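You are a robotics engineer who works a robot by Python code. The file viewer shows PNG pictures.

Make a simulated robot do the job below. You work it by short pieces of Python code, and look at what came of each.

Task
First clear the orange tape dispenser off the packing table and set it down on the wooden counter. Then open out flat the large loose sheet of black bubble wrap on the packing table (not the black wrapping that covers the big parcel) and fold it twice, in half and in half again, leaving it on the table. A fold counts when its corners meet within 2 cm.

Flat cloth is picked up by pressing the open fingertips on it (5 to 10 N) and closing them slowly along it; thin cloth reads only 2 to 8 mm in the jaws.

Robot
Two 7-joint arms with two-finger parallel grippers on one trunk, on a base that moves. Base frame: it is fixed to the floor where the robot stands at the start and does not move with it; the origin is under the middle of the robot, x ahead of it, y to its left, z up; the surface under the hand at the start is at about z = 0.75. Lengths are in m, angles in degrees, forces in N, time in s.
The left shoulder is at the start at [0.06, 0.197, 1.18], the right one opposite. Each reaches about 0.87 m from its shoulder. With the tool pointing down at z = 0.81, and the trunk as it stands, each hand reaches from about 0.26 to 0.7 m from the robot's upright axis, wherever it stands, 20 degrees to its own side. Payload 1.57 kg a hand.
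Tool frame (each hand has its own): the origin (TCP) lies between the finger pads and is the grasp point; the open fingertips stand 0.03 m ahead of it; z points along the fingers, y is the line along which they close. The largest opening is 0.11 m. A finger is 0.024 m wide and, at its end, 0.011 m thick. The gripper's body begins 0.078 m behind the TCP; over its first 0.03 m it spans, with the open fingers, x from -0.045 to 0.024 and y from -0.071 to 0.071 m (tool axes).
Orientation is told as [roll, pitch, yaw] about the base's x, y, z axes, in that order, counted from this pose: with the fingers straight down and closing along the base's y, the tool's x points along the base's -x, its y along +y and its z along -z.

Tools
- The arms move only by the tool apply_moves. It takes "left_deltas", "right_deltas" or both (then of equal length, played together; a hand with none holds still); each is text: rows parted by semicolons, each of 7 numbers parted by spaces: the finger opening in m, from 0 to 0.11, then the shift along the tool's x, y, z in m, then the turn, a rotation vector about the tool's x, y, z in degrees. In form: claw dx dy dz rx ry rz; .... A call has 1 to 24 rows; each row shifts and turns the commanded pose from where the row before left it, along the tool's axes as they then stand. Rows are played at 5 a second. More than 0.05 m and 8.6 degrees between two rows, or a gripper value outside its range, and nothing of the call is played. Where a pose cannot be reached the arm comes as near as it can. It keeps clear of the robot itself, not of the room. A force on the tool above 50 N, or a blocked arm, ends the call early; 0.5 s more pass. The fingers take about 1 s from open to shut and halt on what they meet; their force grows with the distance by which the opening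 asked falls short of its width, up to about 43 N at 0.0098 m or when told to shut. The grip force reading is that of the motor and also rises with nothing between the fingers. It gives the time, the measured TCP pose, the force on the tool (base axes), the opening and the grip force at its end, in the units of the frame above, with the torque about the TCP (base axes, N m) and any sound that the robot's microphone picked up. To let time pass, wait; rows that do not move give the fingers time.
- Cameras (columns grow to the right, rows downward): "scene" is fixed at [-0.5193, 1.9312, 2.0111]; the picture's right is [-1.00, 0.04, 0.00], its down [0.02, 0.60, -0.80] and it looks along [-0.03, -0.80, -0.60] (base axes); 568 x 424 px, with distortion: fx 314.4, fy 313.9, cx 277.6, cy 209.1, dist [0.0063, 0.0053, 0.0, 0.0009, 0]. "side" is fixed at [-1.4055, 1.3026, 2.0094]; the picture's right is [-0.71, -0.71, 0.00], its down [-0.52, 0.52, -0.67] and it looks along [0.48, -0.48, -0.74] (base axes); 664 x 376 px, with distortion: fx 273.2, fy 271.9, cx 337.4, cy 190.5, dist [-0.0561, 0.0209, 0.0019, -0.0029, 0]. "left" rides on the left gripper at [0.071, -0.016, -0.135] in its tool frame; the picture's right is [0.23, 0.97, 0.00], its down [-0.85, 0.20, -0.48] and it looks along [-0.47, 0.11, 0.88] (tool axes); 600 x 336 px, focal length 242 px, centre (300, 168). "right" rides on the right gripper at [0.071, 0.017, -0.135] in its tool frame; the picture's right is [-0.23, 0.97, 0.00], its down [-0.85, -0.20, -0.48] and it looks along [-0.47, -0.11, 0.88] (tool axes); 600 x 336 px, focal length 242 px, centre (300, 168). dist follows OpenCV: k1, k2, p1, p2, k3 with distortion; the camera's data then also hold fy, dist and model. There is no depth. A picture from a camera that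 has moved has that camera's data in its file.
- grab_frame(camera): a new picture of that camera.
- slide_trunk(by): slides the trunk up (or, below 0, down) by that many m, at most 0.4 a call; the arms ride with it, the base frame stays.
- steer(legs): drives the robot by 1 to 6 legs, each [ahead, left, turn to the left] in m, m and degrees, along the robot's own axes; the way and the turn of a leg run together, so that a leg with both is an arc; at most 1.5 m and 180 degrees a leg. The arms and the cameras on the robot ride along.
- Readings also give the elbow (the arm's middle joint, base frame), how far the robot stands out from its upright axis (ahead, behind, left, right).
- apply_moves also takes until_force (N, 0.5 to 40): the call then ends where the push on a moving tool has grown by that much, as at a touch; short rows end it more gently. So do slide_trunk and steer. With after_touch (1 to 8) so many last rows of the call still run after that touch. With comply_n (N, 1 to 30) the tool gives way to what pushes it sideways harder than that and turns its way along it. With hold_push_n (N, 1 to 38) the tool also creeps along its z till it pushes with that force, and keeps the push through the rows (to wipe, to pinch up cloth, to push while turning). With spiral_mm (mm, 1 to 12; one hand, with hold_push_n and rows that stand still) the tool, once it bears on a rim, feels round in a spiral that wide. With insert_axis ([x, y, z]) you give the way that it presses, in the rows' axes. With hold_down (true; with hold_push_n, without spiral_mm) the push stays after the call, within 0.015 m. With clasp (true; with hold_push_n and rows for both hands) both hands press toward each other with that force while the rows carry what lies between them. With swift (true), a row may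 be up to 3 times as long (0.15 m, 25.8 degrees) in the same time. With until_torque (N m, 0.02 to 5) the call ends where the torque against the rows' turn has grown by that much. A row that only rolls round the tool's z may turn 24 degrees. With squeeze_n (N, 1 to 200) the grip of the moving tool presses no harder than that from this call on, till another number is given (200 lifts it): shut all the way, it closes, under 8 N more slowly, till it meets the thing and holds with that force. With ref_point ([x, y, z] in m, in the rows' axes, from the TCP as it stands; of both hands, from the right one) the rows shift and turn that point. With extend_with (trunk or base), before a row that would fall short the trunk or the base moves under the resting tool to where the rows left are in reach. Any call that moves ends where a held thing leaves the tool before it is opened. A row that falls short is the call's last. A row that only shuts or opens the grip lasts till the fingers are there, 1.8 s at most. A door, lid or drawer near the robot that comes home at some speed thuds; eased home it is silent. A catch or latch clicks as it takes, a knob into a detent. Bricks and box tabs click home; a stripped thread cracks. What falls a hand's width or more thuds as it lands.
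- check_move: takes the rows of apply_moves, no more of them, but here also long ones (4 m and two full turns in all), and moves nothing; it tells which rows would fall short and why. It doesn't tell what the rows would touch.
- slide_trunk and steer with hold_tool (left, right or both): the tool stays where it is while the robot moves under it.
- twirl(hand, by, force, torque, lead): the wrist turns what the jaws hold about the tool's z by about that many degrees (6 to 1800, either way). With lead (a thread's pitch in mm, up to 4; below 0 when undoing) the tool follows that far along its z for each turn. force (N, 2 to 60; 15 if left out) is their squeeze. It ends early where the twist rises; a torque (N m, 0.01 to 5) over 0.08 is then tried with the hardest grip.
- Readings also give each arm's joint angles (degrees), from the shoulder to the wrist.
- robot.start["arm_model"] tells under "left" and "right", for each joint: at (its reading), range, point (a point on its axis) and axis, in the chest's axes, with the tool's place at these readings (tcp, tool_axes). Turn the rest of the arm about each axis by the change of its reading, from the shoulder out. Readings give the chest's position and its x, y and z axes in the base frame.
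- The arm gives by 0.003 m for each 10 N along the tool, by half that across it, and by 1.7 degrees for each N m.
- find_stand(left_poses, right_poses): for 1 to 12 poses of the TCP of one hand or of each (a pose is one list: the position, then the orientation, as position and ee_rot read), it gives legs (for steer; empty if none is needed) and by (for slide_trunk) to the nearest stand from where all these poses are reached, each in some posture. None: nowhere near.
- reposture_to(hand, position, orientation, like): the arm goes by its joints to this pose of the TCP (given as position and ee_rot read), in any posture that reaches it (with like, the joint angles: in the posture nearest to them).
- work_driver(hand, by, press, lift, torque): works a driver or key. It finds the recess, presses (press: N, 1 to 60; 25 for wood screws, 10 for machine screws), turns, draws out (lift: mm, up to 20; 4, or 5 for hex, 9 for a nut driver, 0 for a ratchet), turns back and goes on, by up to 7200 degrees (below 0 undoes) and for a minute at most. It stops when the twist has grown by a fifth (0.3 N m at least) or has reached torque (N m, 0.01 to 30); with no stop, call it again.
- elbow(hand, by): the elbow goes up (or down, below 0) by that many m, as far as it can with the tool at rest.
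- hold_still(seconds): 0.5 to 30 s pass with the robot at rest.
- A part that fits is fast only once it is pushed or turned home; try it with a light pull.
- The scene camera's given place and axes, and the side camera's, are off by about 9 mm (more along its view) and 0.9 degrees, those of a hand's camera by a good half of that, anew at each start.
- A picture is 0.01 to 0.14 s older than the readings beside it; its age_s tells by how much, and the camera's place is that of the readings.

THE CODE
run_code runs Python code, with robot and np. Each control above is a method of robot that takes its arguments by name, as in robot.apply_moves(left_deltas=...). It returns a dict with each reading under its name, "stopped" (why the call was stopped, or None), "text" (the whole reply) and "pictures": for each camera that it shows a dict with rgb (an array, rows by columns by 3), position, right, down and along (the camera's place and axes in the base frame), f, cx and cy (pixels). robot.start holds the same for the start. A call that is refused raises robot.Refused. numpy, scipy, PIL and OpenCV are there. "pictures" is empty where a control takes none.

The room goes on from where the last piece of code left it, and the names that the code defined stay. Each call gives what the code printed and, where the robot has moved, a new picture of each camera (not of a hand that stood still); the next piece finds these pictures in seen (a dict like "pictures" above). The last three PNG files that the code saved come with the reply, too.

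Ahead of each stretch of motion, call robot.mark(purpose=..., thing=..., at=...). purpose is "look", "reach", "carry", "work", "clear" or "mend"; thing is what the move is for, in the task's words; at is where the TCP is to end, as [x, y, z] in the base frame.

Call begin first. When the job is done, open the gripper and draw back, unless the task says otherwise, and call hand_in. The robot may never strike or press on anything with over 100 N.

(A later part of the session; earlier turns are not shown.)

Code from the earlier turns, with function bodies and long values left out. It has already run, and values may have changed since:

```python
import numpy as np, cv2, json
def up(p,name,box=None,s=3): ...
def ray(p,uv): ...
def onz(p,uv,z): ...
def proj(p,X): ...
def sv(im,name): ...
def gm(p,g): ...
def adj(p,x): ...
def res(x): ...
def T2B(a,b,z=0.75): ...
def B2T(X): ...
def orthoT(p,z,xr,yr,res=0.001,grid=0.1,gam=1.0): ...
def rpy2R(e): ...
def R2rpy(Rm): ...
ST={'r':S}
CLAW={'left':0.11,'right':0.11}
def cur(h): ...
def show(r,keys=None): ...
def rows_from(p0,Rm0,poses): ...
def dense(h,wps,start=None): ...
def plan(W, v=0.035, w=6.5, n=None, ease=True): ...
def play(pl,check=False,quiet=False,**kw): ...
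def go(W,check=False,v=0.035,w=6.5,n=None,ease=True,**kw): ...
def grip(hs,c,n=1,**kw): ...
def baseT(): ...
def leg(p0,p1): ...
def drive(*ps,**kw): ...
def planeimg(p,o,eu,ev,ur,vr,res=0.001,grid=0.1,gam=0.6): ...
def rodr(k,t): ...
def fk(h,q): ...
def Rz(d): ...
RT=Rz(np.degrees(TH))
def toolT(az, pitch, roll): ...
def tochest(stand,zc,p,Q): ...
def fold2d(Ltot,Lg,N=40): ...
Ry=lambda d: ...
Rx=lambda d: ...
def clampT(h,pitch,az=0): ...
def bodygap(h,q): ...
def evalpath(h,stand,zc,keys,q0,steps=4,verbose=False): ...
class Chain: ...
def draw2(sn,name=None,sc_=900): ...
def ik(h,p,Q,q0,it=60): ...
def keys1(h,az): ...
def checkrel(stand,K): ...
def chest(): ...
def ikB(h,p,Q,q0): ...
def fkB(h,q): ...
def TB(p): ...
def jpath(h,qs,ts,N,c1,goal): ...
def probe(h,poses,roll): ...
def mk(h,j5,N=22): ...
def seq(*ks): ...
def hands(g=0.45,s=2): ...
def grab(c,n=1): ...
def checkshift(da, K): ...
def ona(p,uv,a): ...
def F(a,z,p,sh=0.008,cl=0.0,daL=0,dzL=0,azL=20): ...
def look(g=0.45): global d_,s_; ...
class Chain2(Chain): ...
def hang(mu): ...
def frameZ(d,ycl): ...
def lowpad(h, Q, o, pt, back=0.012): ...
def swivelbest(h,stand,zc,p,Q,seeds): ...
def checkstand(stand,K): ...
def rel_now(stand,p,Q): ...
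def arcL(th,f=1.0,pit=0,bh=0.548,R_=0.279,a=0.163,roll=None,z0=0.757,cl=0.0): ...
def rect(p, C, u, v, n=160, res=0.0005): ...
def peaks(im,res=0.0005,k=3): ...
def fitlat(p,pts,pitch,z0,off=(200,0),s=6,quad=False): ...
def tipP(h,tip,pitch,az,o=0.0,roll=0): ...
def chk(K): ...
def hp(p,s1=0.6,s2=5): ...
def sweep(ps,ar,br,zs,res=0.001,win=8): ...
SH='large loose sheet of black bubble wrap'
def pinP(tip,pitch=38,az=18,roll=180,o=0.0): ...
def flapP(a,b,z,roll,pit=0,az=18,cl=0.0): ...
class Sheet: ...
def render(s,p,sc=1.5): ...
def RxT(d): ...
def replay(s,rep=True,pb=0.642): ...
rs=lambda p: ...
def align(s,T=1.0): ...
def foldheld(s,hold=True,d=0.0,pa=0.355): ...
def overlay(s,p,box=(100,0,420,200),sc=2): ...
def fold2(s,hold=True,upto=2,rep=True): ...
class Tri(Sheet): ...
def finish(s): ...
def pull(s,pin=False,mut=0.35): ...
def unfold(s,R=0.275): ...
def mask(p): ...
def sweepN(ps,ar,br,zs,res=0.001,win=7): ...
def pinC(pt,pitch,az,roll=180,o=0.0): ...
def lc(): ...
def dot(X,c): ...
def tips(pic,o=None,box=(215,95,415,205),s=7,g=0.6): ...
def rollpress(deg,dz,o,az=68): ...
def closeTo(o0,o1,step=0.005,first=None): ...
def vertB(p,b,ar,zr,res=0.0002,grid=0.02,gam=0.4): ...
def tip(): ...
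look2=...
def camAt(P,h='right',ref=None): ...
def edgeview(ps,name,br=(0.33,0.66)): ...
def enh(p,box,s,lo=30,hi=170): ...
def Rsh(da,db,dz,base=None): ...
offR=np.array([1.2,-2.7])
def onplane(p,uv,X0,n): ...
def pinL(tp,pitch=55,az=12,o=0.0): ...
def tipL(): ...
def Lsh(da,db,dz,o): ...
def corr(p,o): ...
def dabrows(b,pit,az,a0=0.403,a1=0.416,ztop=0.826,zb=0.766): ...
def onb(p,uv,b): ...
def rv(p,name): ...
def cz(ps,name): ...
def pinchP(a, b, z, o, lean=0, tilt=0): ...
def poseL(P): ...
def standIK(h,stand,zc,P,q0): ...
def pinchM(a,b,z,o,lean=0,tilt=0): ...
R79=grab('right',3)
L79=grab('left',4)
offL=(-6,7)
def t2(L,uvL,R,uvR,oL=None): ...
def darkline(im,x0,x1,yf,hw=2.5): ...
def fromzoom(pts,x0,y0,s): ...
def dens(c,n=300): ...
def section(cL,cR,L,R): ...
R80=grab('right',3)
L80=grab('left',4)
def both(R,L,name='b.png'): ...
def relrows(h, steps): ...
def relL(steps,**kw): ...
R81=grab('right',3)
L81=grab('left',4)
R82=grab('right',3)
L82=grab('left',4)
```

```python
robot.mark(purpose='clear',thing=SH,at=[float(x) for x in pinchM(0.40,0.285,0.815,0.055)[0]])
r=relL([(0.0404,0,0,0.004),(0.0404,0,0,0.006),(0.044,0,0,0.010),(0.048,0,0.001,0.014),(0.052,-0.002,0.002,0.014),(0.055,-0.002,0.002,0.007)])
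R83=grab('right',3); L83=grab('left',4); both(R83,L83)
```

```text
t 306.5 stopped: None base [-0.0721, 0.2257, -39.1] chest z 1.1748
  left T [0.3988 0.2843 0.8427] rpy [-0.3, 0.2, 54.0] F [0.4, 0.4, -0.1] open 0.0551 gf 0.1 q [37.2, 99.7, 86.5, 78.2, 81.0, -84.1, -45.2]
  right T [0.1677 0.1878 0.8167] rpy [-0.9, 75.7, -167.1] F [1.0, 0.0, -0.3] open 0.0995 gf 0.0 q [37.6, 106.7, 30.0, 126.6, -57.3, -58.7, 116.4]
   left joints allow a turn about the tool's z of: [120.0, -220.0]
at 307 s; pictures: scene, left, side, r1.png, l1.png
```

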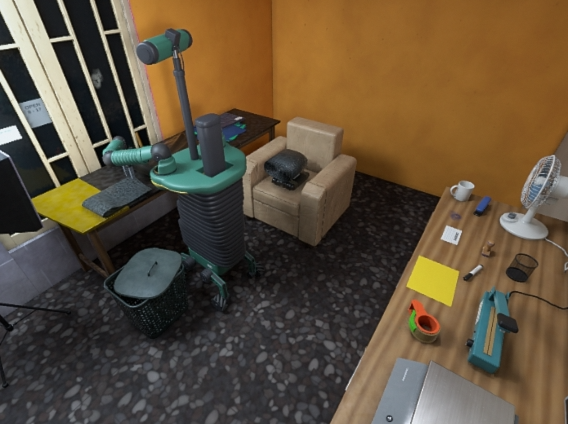

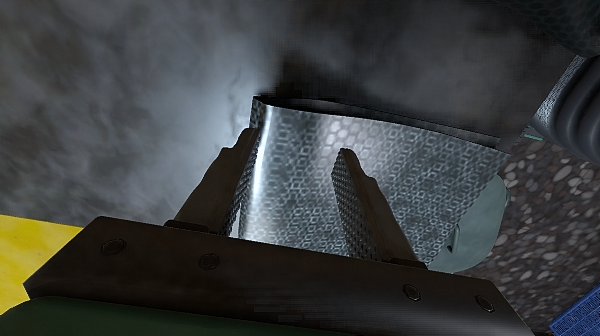

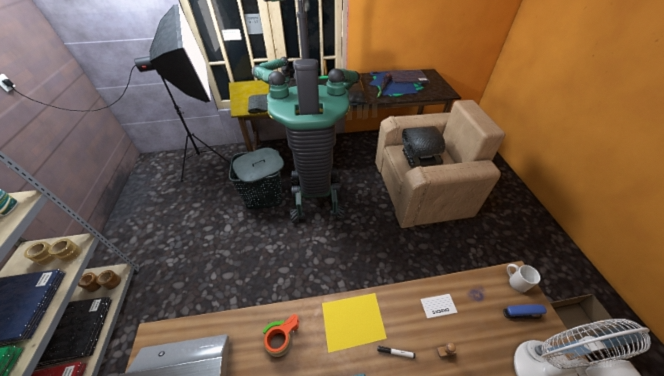

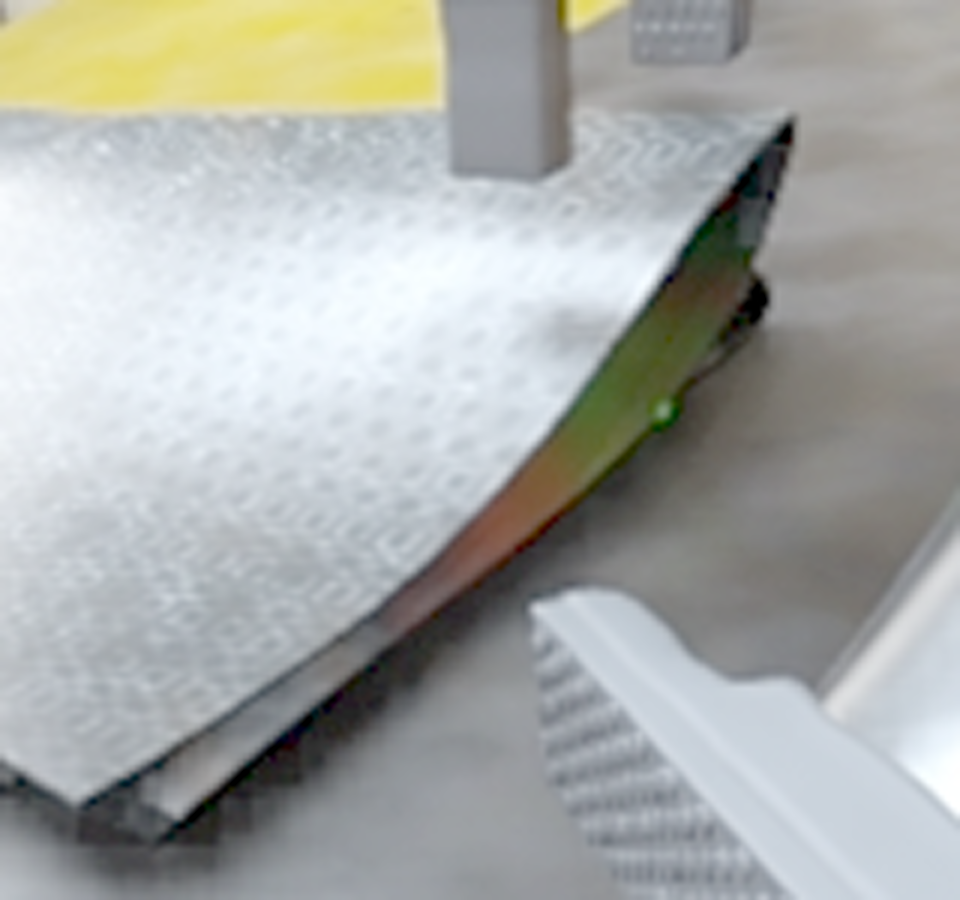

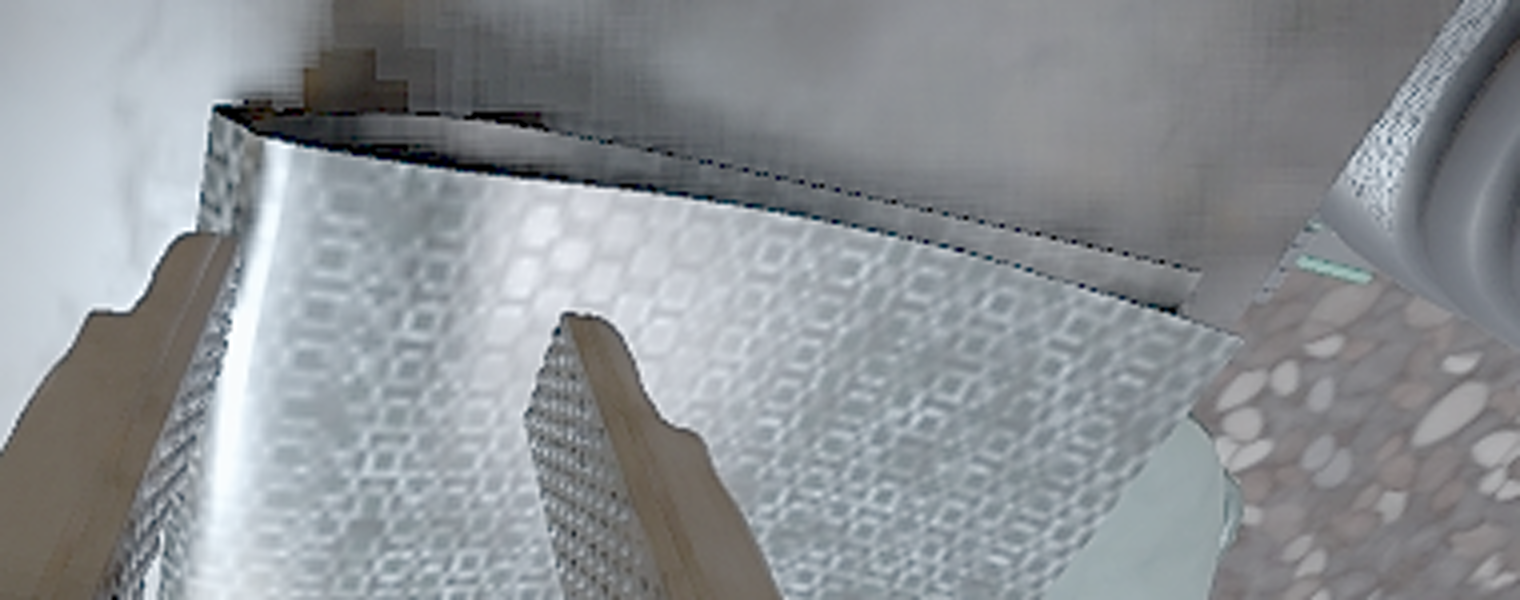

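```python
def zz(L,R,boxL=(470,120,540,170)):
    a=cv2.resize(gm(R,0.33)[125:170,275:335],None,fx=14,fy=14,interpolation=cv2.INTER_CUBIC)
    b=cv2.resize(gm(R,0.33)[20:83,375:425],None,fx=10,fy=10,interpolation=cv2.INTER_CUBIC)
    sv(np.hstack([a,b]),'r1.png'); up(gm(L,0.4),'l1.png',boxL,14)
zz(L83,R83); up(gm(L83,0.4),'l2.png',(235,80,355,130),12)
```

```text
at 307 s; pictures: r1.png, l1.png, l2.png
```

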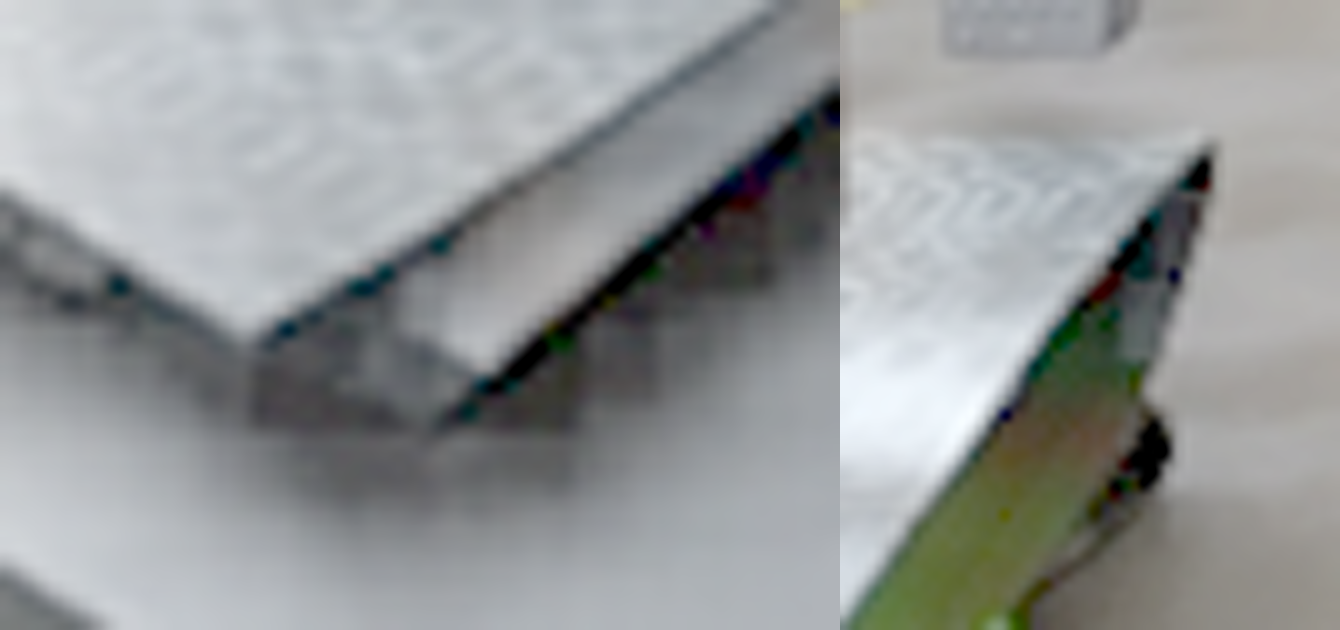

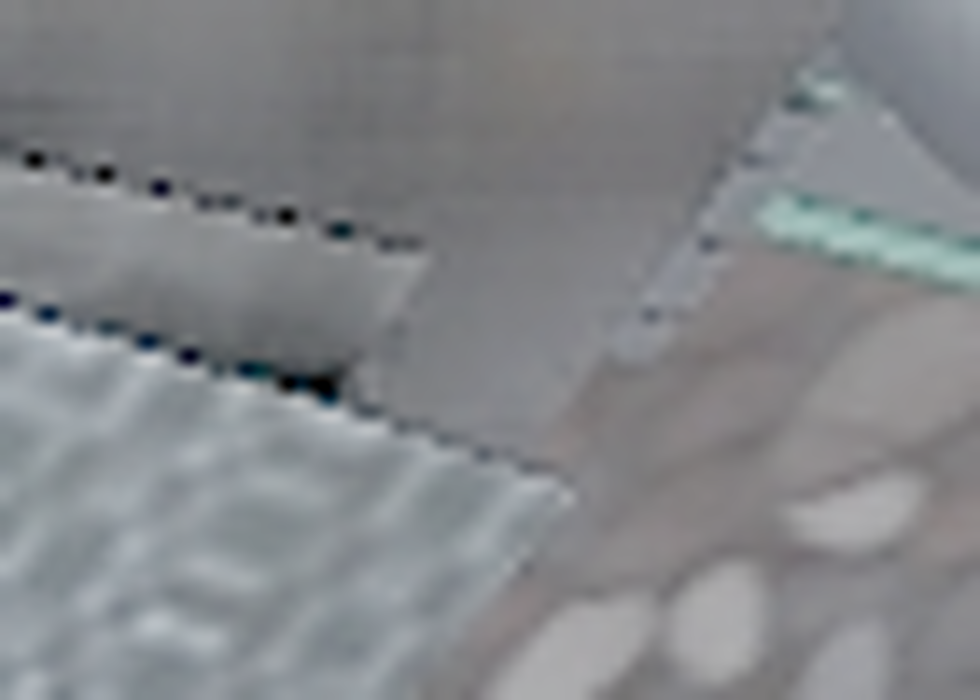

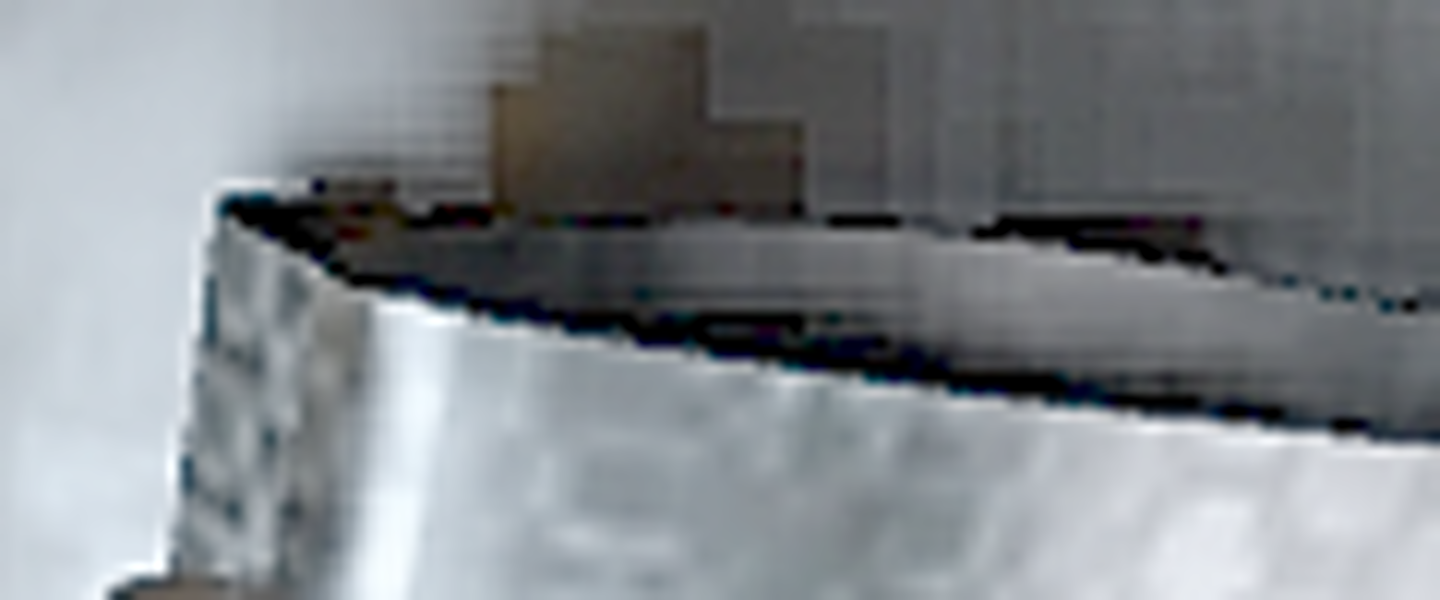

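```python
def zl(x,y,x0=470,y0=120,s=14): return (x0+x/s-0.5,y0+y/s-0.5)
def zr(x,y): return (275+x/14-0.5,125+y/14-0.5) if x<840 else (375+(x-840)/10-0.5,20+y/10-0.5)
for nm,ul,ur in [('L4',zl(582,490),zr(245,348)),('L3',zl(435,252),zr(478,382)),('up',zl(305,258,235,80,12),zr(1216,142)),('low',zl(220,205,235,80,12),zr(1168,440))]:
    print(nm,*t2(L83,ul,R83,ur))
print('L1',B2T(onz(corr(R83,offR),zr(430,432),0.753)))
```

```text
L4 [0.202  0.2536 0.7731] [0.0011 0.0011]
L3 [0.214  0.2431 0.7655] [0.0017 0.0017]
up [0.4311 0.2564 0.7997] [0.0034 0.0034]
low [0.4418 0.265  0.755 ] [0.0042 0.0042]
L1 [0.21631745 0.25688639 0.753     ]
at 307 s; pictures: none, as the robot has not moved
```

```python
def stack(ps,box,s,g=0.4):
    x0,y0,x1,y1=box
    return np.vstack([cv2.resize(gm(p,g)[y0:y1,x0:x1],None,fx=s,fy=s,interpolation=cv2.INTER_CUBIC) for p in ps])
sv(stack([R79,R80],(145,60,335,165),7),'r1.png')
sv(stack([R82,R83],(145,60,335,165),7),'r2.png')
sv(stack([R79,R80,R82,R83],(150,15,430,85),5,0.7),'r3.png')
```

```text
at 307 s; pictures: r1.png, r2.png, r3.png
```

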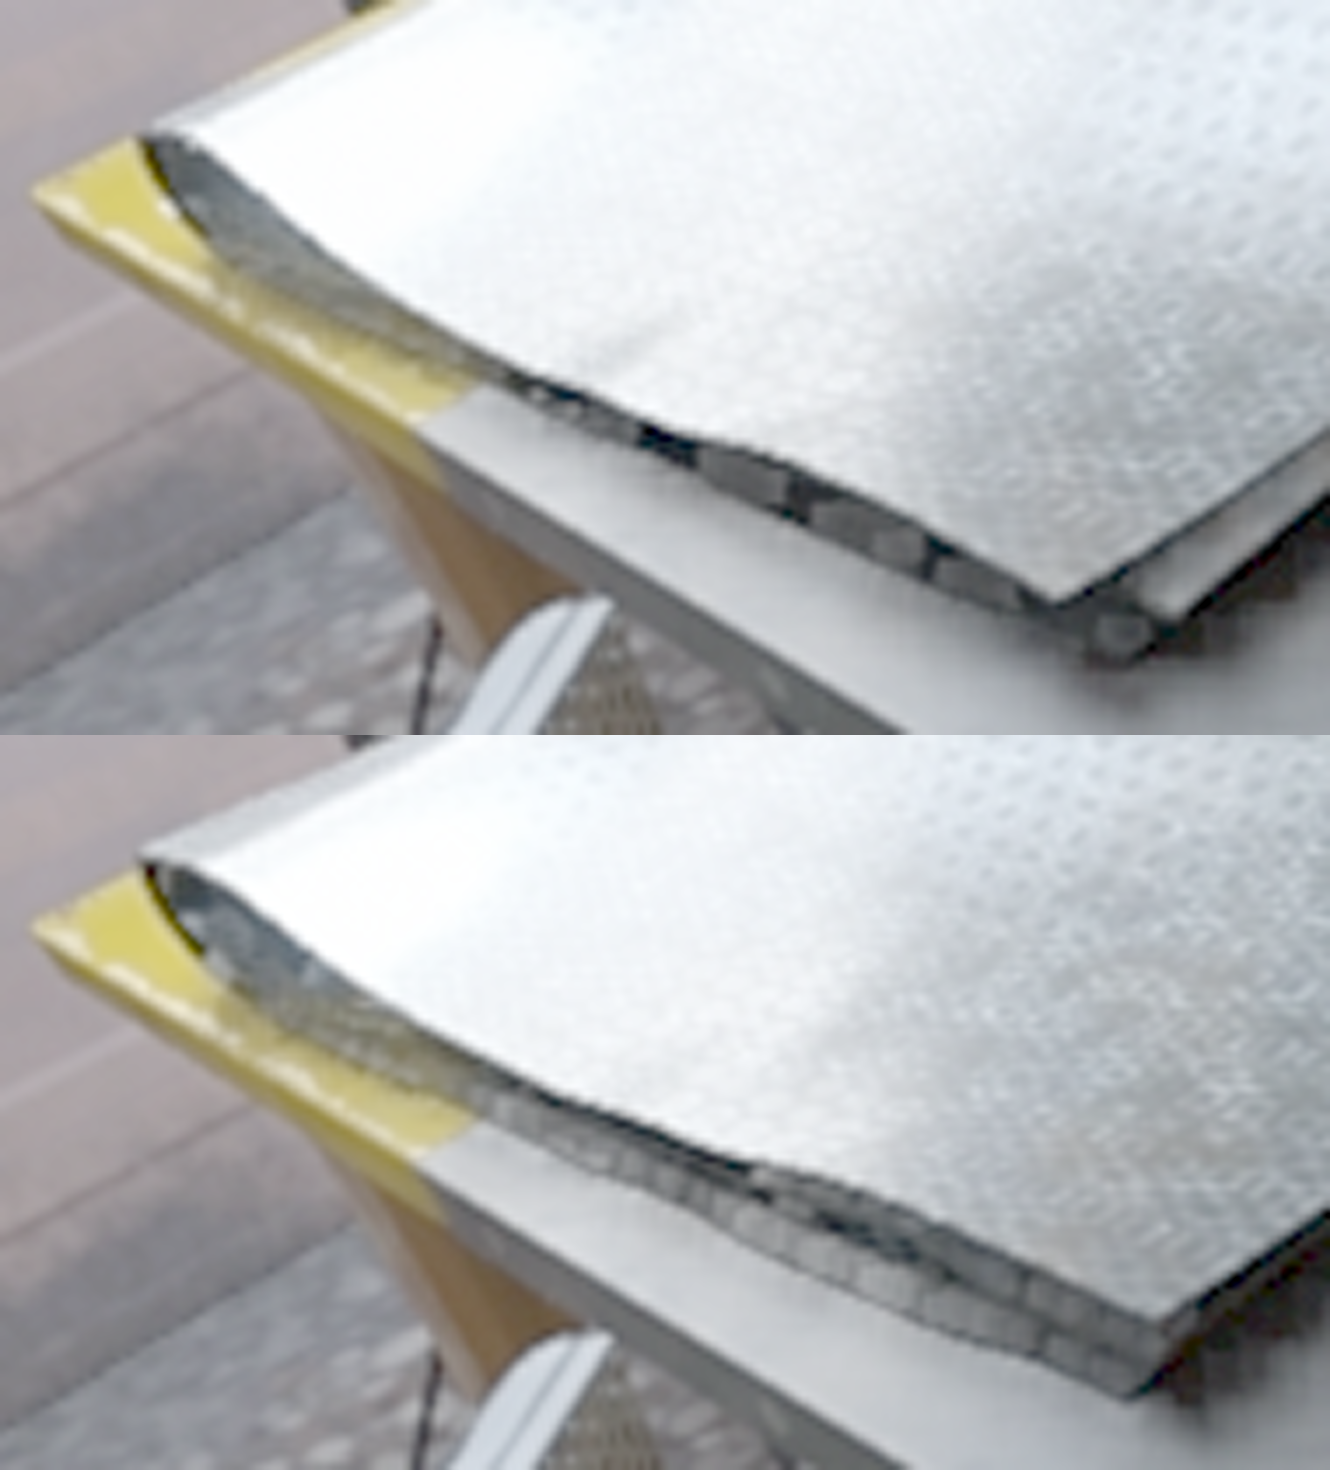

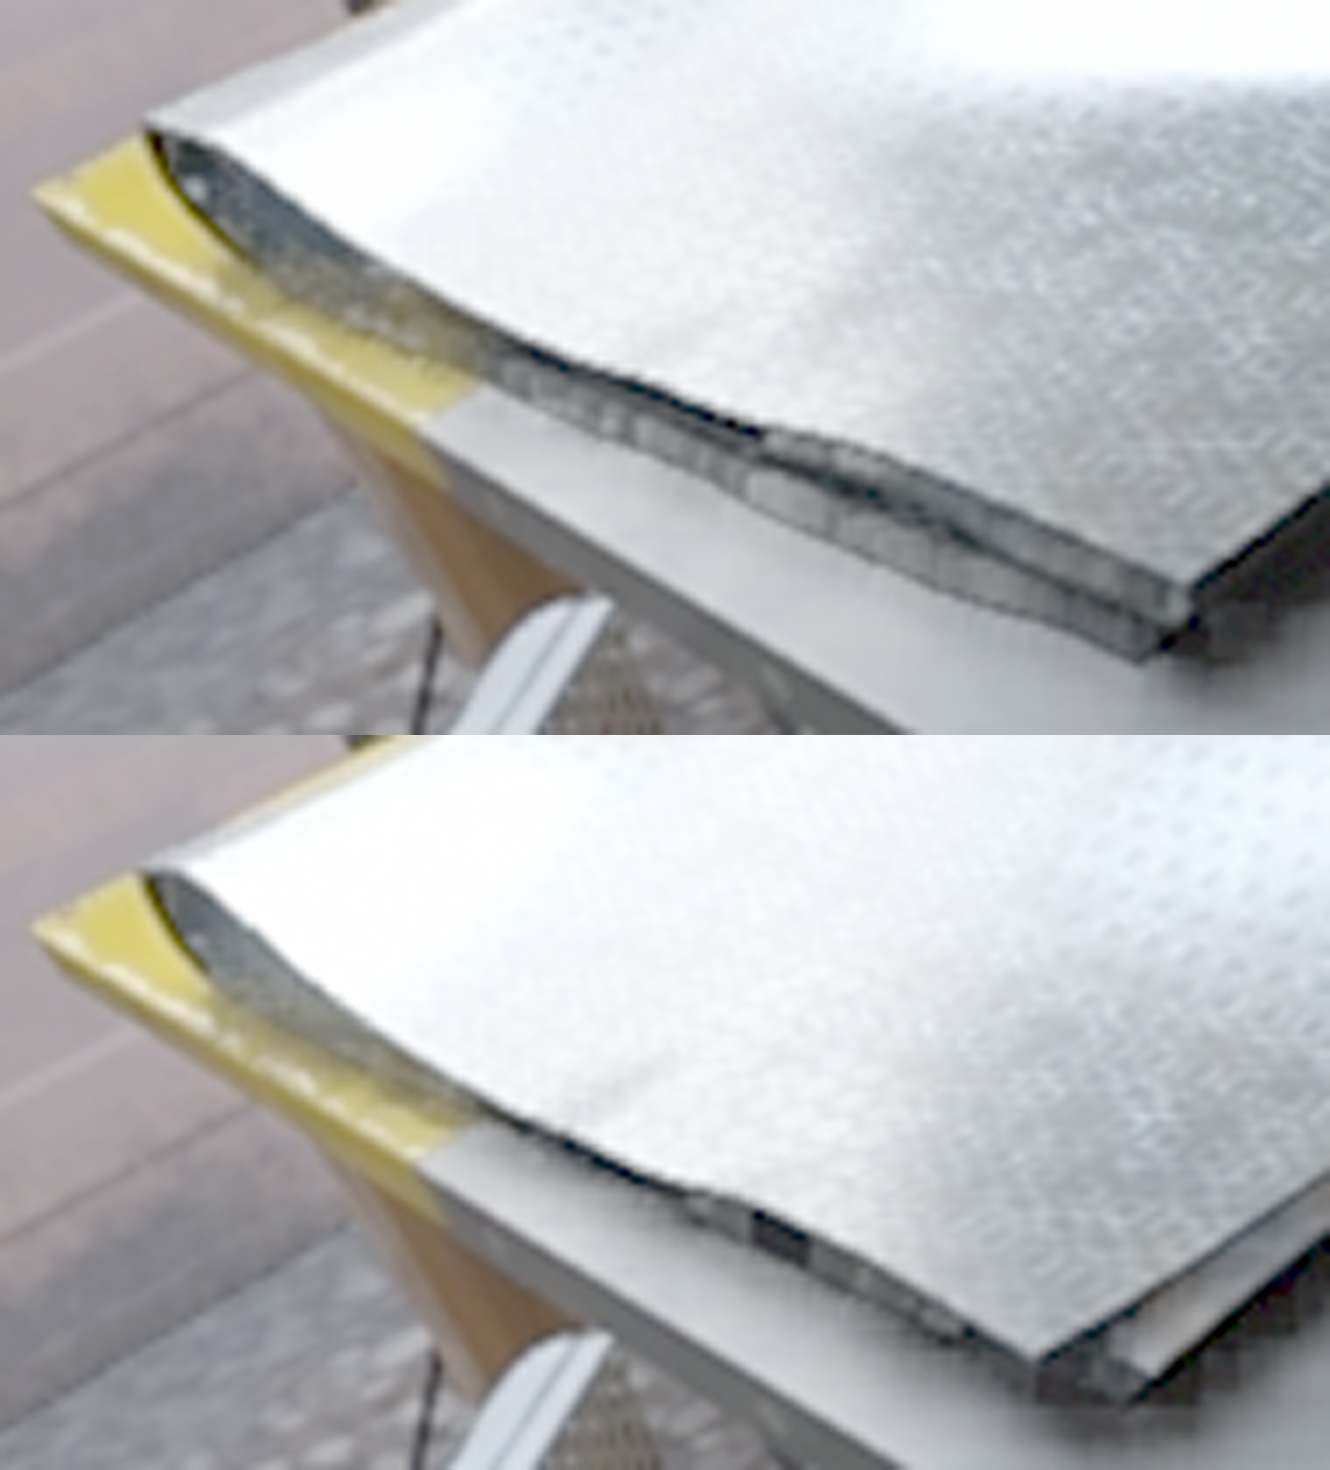

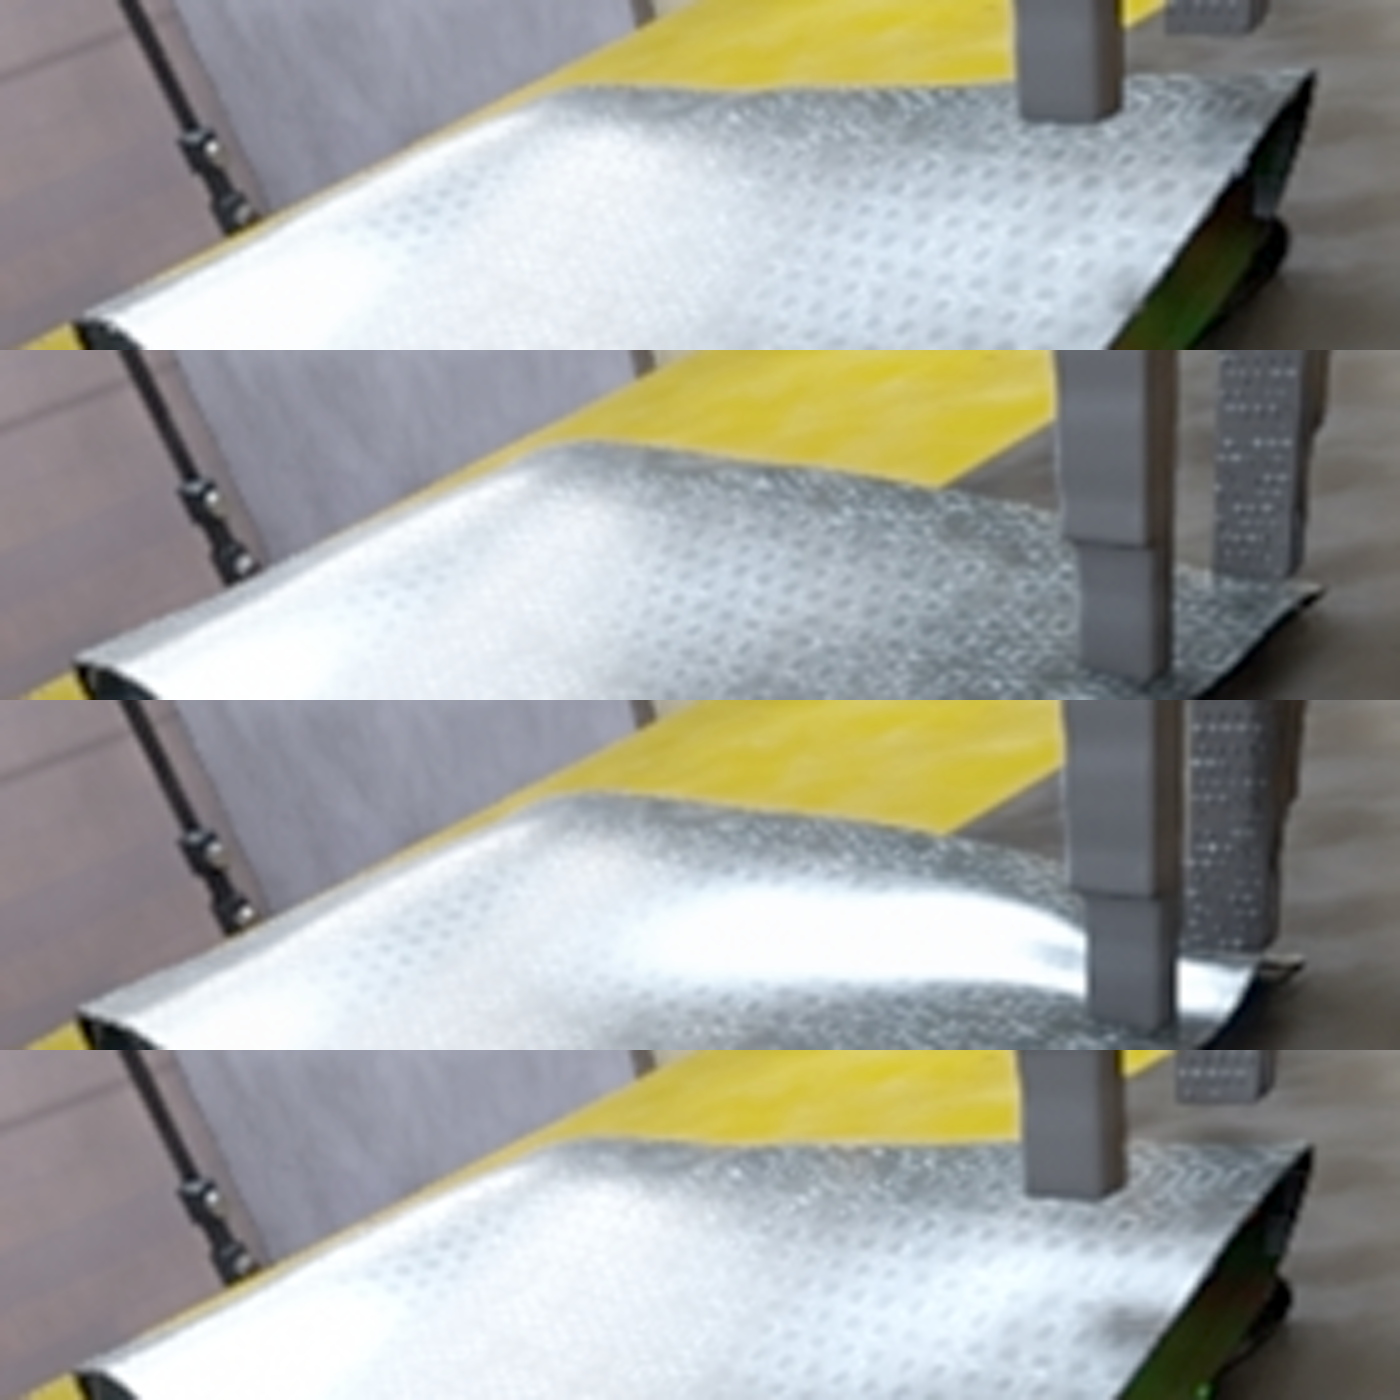

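```python
up(gm(R79,0.5),'r1.png',(190,105,380,215),7)
up(gm(L79,0.45),'l1.png',(400,40,580,270),5)
for P,nm,o in((R79,'R',offR),(L79,'L',offL)):
    print(nm,np.round(B2T(np.array(P['position'])),4),[np.round(proj(corr(P,o),T2B(0.192,b,0.75))[0],1) for b in (0.2,0.25,0.3,0.35,0.4)])
```

```text
R [0.1078 0.0888 0.9199] [array([327.7, 196.2]), array([291.9, 173.3]), array([264.2, 155.6]), array([242.2, 141.5]), array([224.2, 130. ])]
L [0.4071 0.2082 0.9868] [array([519.6,  91.3]), array([487.7, 140.4]), array([461.2, 181.1]), array([438.9, 215.4]), array([419.9, 244.7])]
at 307 s; pictures: r1.png, l1.png
```

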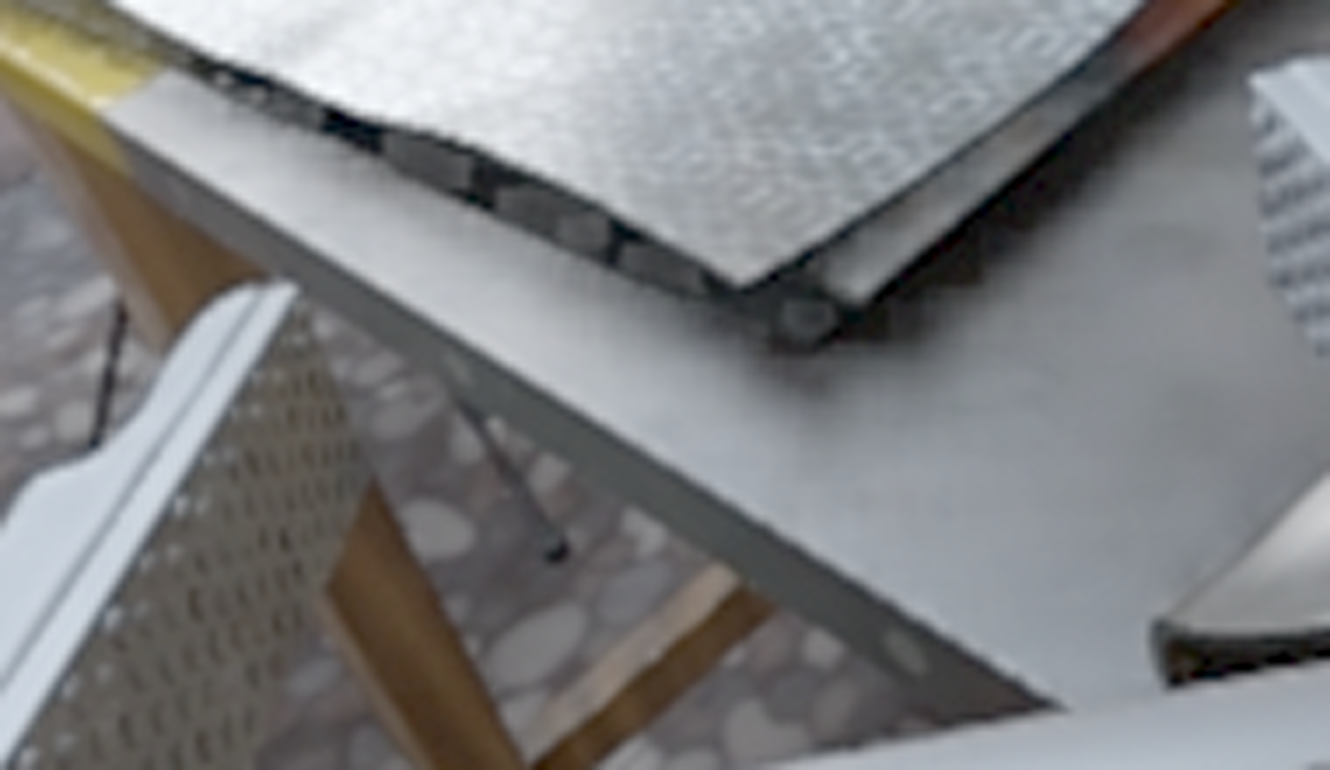

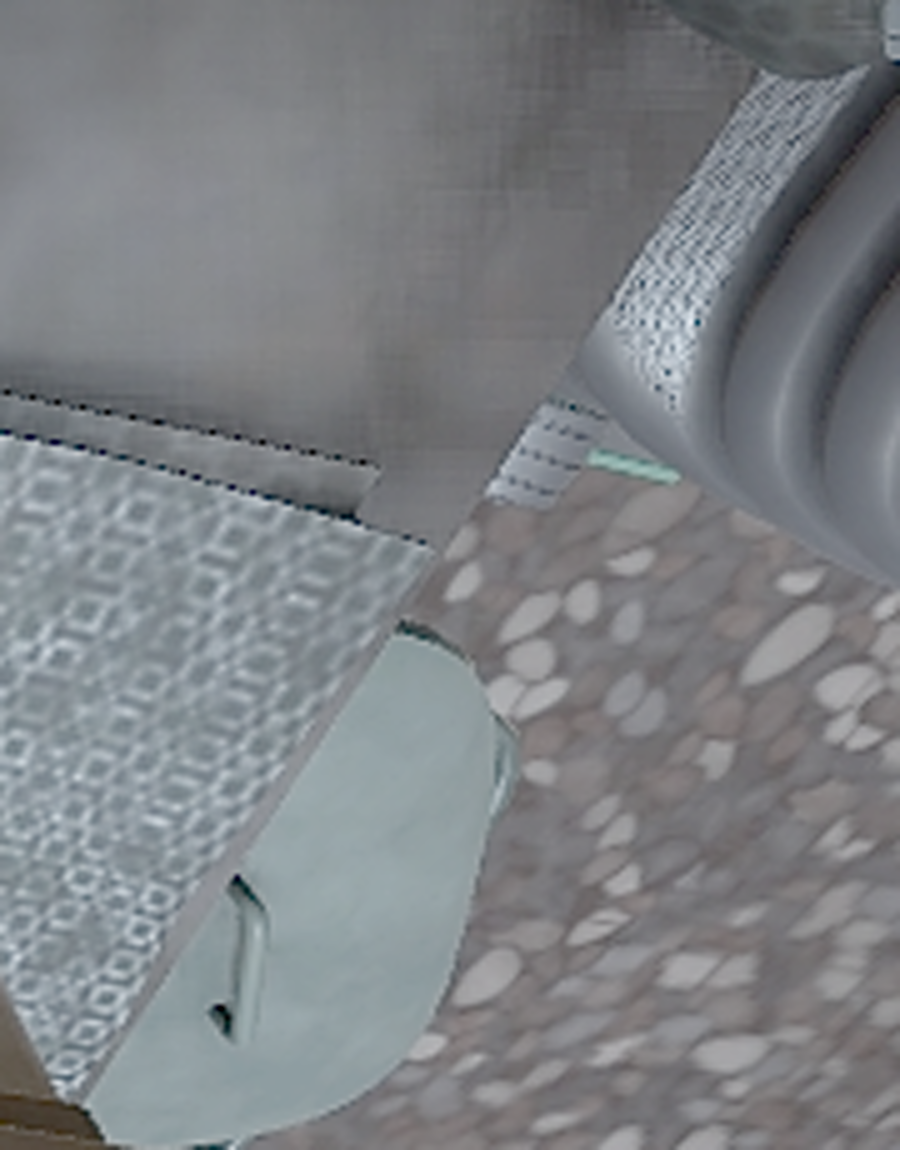

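```python
eR=fromzoom([(1060,706),(700,492),(400,305),(130,135)],190,105,7); eL=fromzoom([(757,70),(545,400),(400,625),(240,868),(90,1105)],400,40,5)
def planeof(P,pts):
    D=np.array([ray(P,u)[1] for u in pts]); n=np.linalg.svd(D)[2][-1]; return n,n@np.array(P['position'])
for oL in ((-6,7),(-7.5,6)):
    n1,c1=planeof(corr(R79,offR),eR); n2,c2=planeof(corr(L79,oL),eL); nb=RT[:,1]
    for b in (0.2,0.25,0.35): print(np.round(B2T(np.linalg.solve(np.array([n1,n2,nb]),[c1,c2,b+nb@T2B(0,0,0)])),4))
```

```text
[0.1889 0.2    0.7535]
[0.1879 0.25   0.7534]
[0.186  0.35   0.7531]
[0.1882 0.2    0.7549]
[0.1872 0.25   0.7549]
[0.1851 0.35   0.7549]
at 307 s; pictures: none, as the robot has not moved
```

```python
up(gm(L83,0.6),'l1.png',(215,85,305,250),7)
Lc=corr(L83,offL)
for a in (0.42,0.43,0.44):
    print(a,[np.round((proj(Lc,T2B(a,b,0.797))[0]+0.5-[215,85])*7) for b in (0.26,0.29,0.32,0.35,0.38,0.41)])
s_,d_=look2()
im=orthoT if False else None
```

```text
0.42 [array([425., 202.]), array([374., 455.]), array([330., 675.]), array([291., 868.]), array([ 256., 1038.]), array([ 226., 1189.])]
0.43 [array([333., 180.]), array([288., 436.]), array([249., 659.]), array([215., 853.]), array([ 185., 1025.]), array([ 159., 1177.])]
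0.44 [array([240., 157.]), array([201., 417.]), array([168., 642.]), array([139., 838.]), array([ 113., 1011.]), array([  91., 1165.])]
at 307 s; pictures: l1.png, a.png
```

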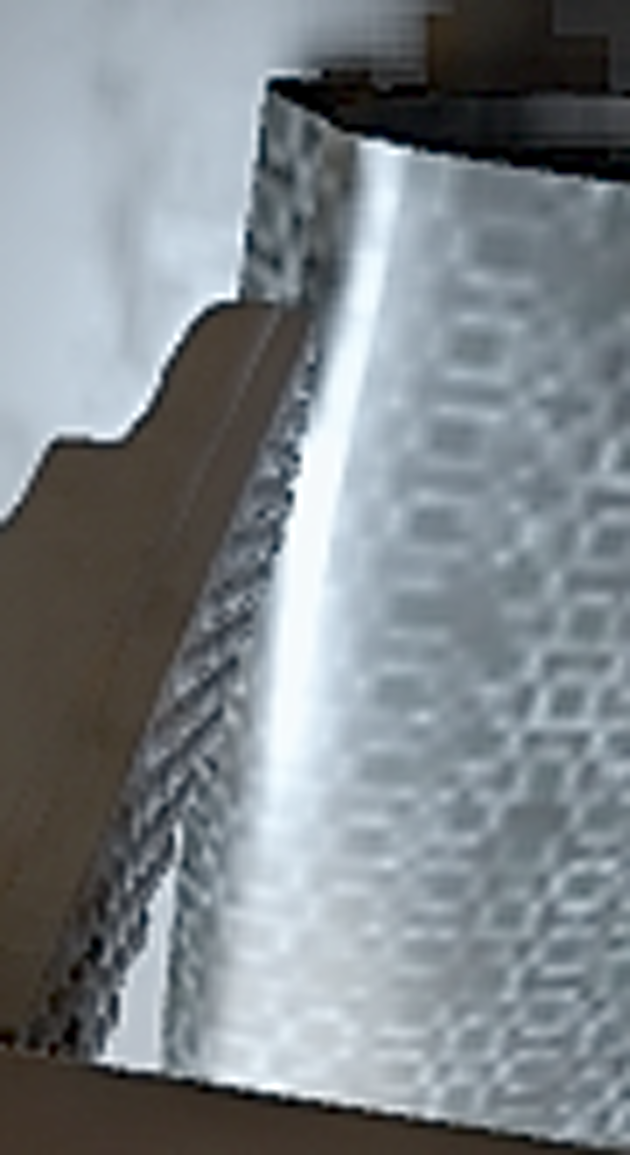

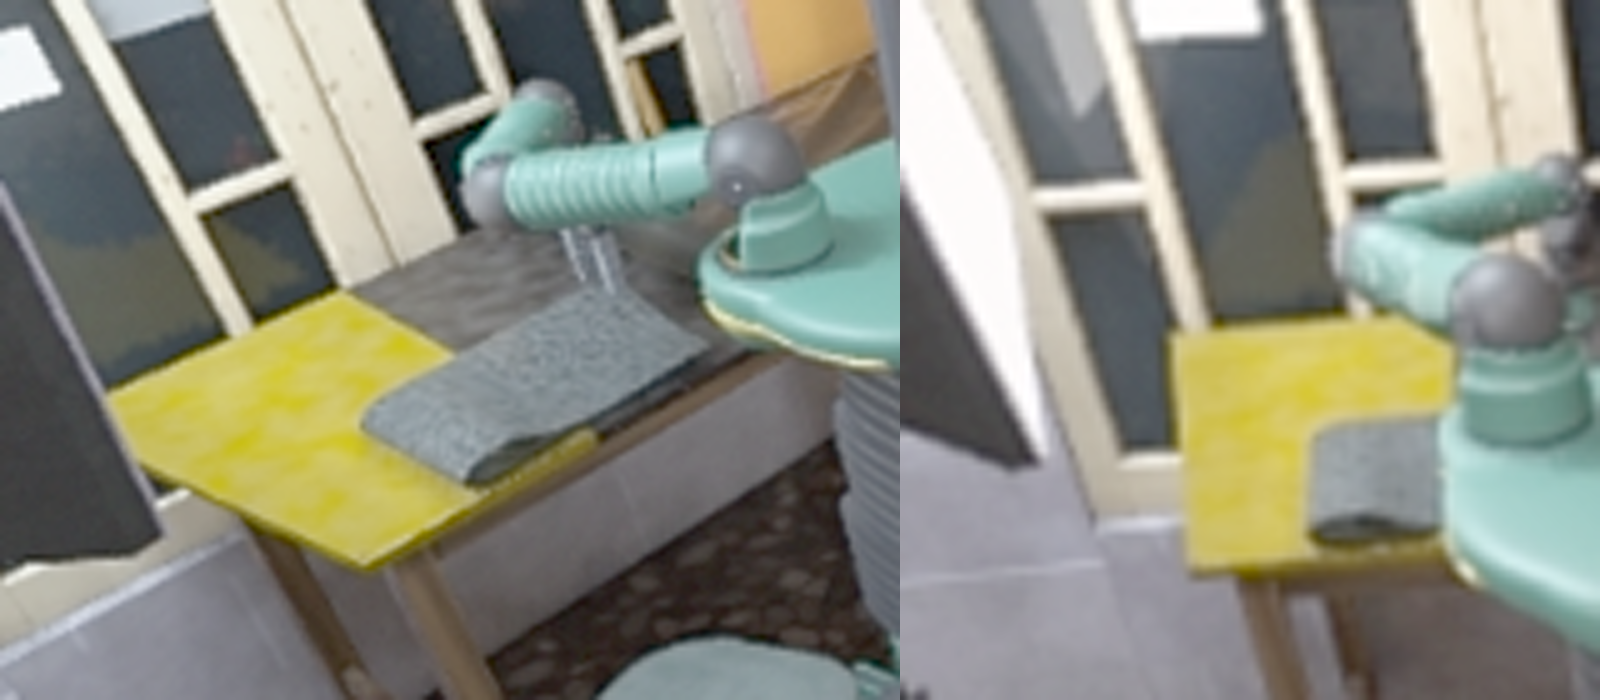

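```python
o=0.064
robot.mark(purpose='work',thing=SH,at=[float(x) for x in pinchM(0.402,0.32,0.763,o)[0]])
K=[pinchM(0.392,0.312,0.811,o),pinchM(0.391,0.32,0.80,o),pinchM(0.396,0.32,0.785,o),pinchM(0.400,0.32,0.772,o),pinchM(0.401,0.32,0.7665,o)]
r=go({'left':K},v=0.012)
r=relL([(o,0,0,0)]*3,hold_push_n=11,hold_down=True)
R84=grab('right',3); L84=grab('left',4); both(R84,L84); up(gm(L84,0.42),'l1.png',(190,50,570,220),4)
```

```text
t 308.6 stopped: None base [-0.0721, 0.2257, -39.1] chest z 1.1742
  left T [0.4006 0.3192 0.7958] rpy [0.1, -0.2, 53.4] F [-0.6, 0.1, 0.7] open 0.0633 gf 0.1 q [39.4, 103.3, 83.7, 74.2, 78.6, -80.6, -51.0]
  right T [0.1677 0.1878 0.8167] rpy [-0.9, 75.7, -167.1] F [0.1, 0.1, 0.1] open 0.0995 gf 0.1 q [37.7, 106.5, 30.1, 126.9, -57.1, -58.8, 116.2]
   left joints allow a turn about the tool's z of: [120.0, -230.0]
t 309.4 stopped: None base [-0.0721, 0.2256, -39.1] chest z 1.174
  left T [0.4014 0.3179 0.7917] rpy [0.2, -0.2, 53.4] F [0.4, 0.1, 9.8] open 0.063 gf 0.0 q [39.1, 103.6, 83.4, 73.2, 78.6, -80.1, -51.5]
  right T [0.167  0.1875 0.817 ] rpy [-0.7, 75.8, -166.9] F [0.1, 0.1, -0.3] open 0.0995 gf 0.1 q [37.7, 106.6, 30.1, 126.8, -57.1, -58.7, 116.3]
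   left_mean force: [0.41, -0.2, 4.91] | left_still pressing with: 11 | right_mean force: [-0.1, -0.22, 0.11] | left joints allow a turn about the tool's z of: [120.0, -230.0]
at 309 s; pictures: scene, left, side, r1.png, l1.png
```

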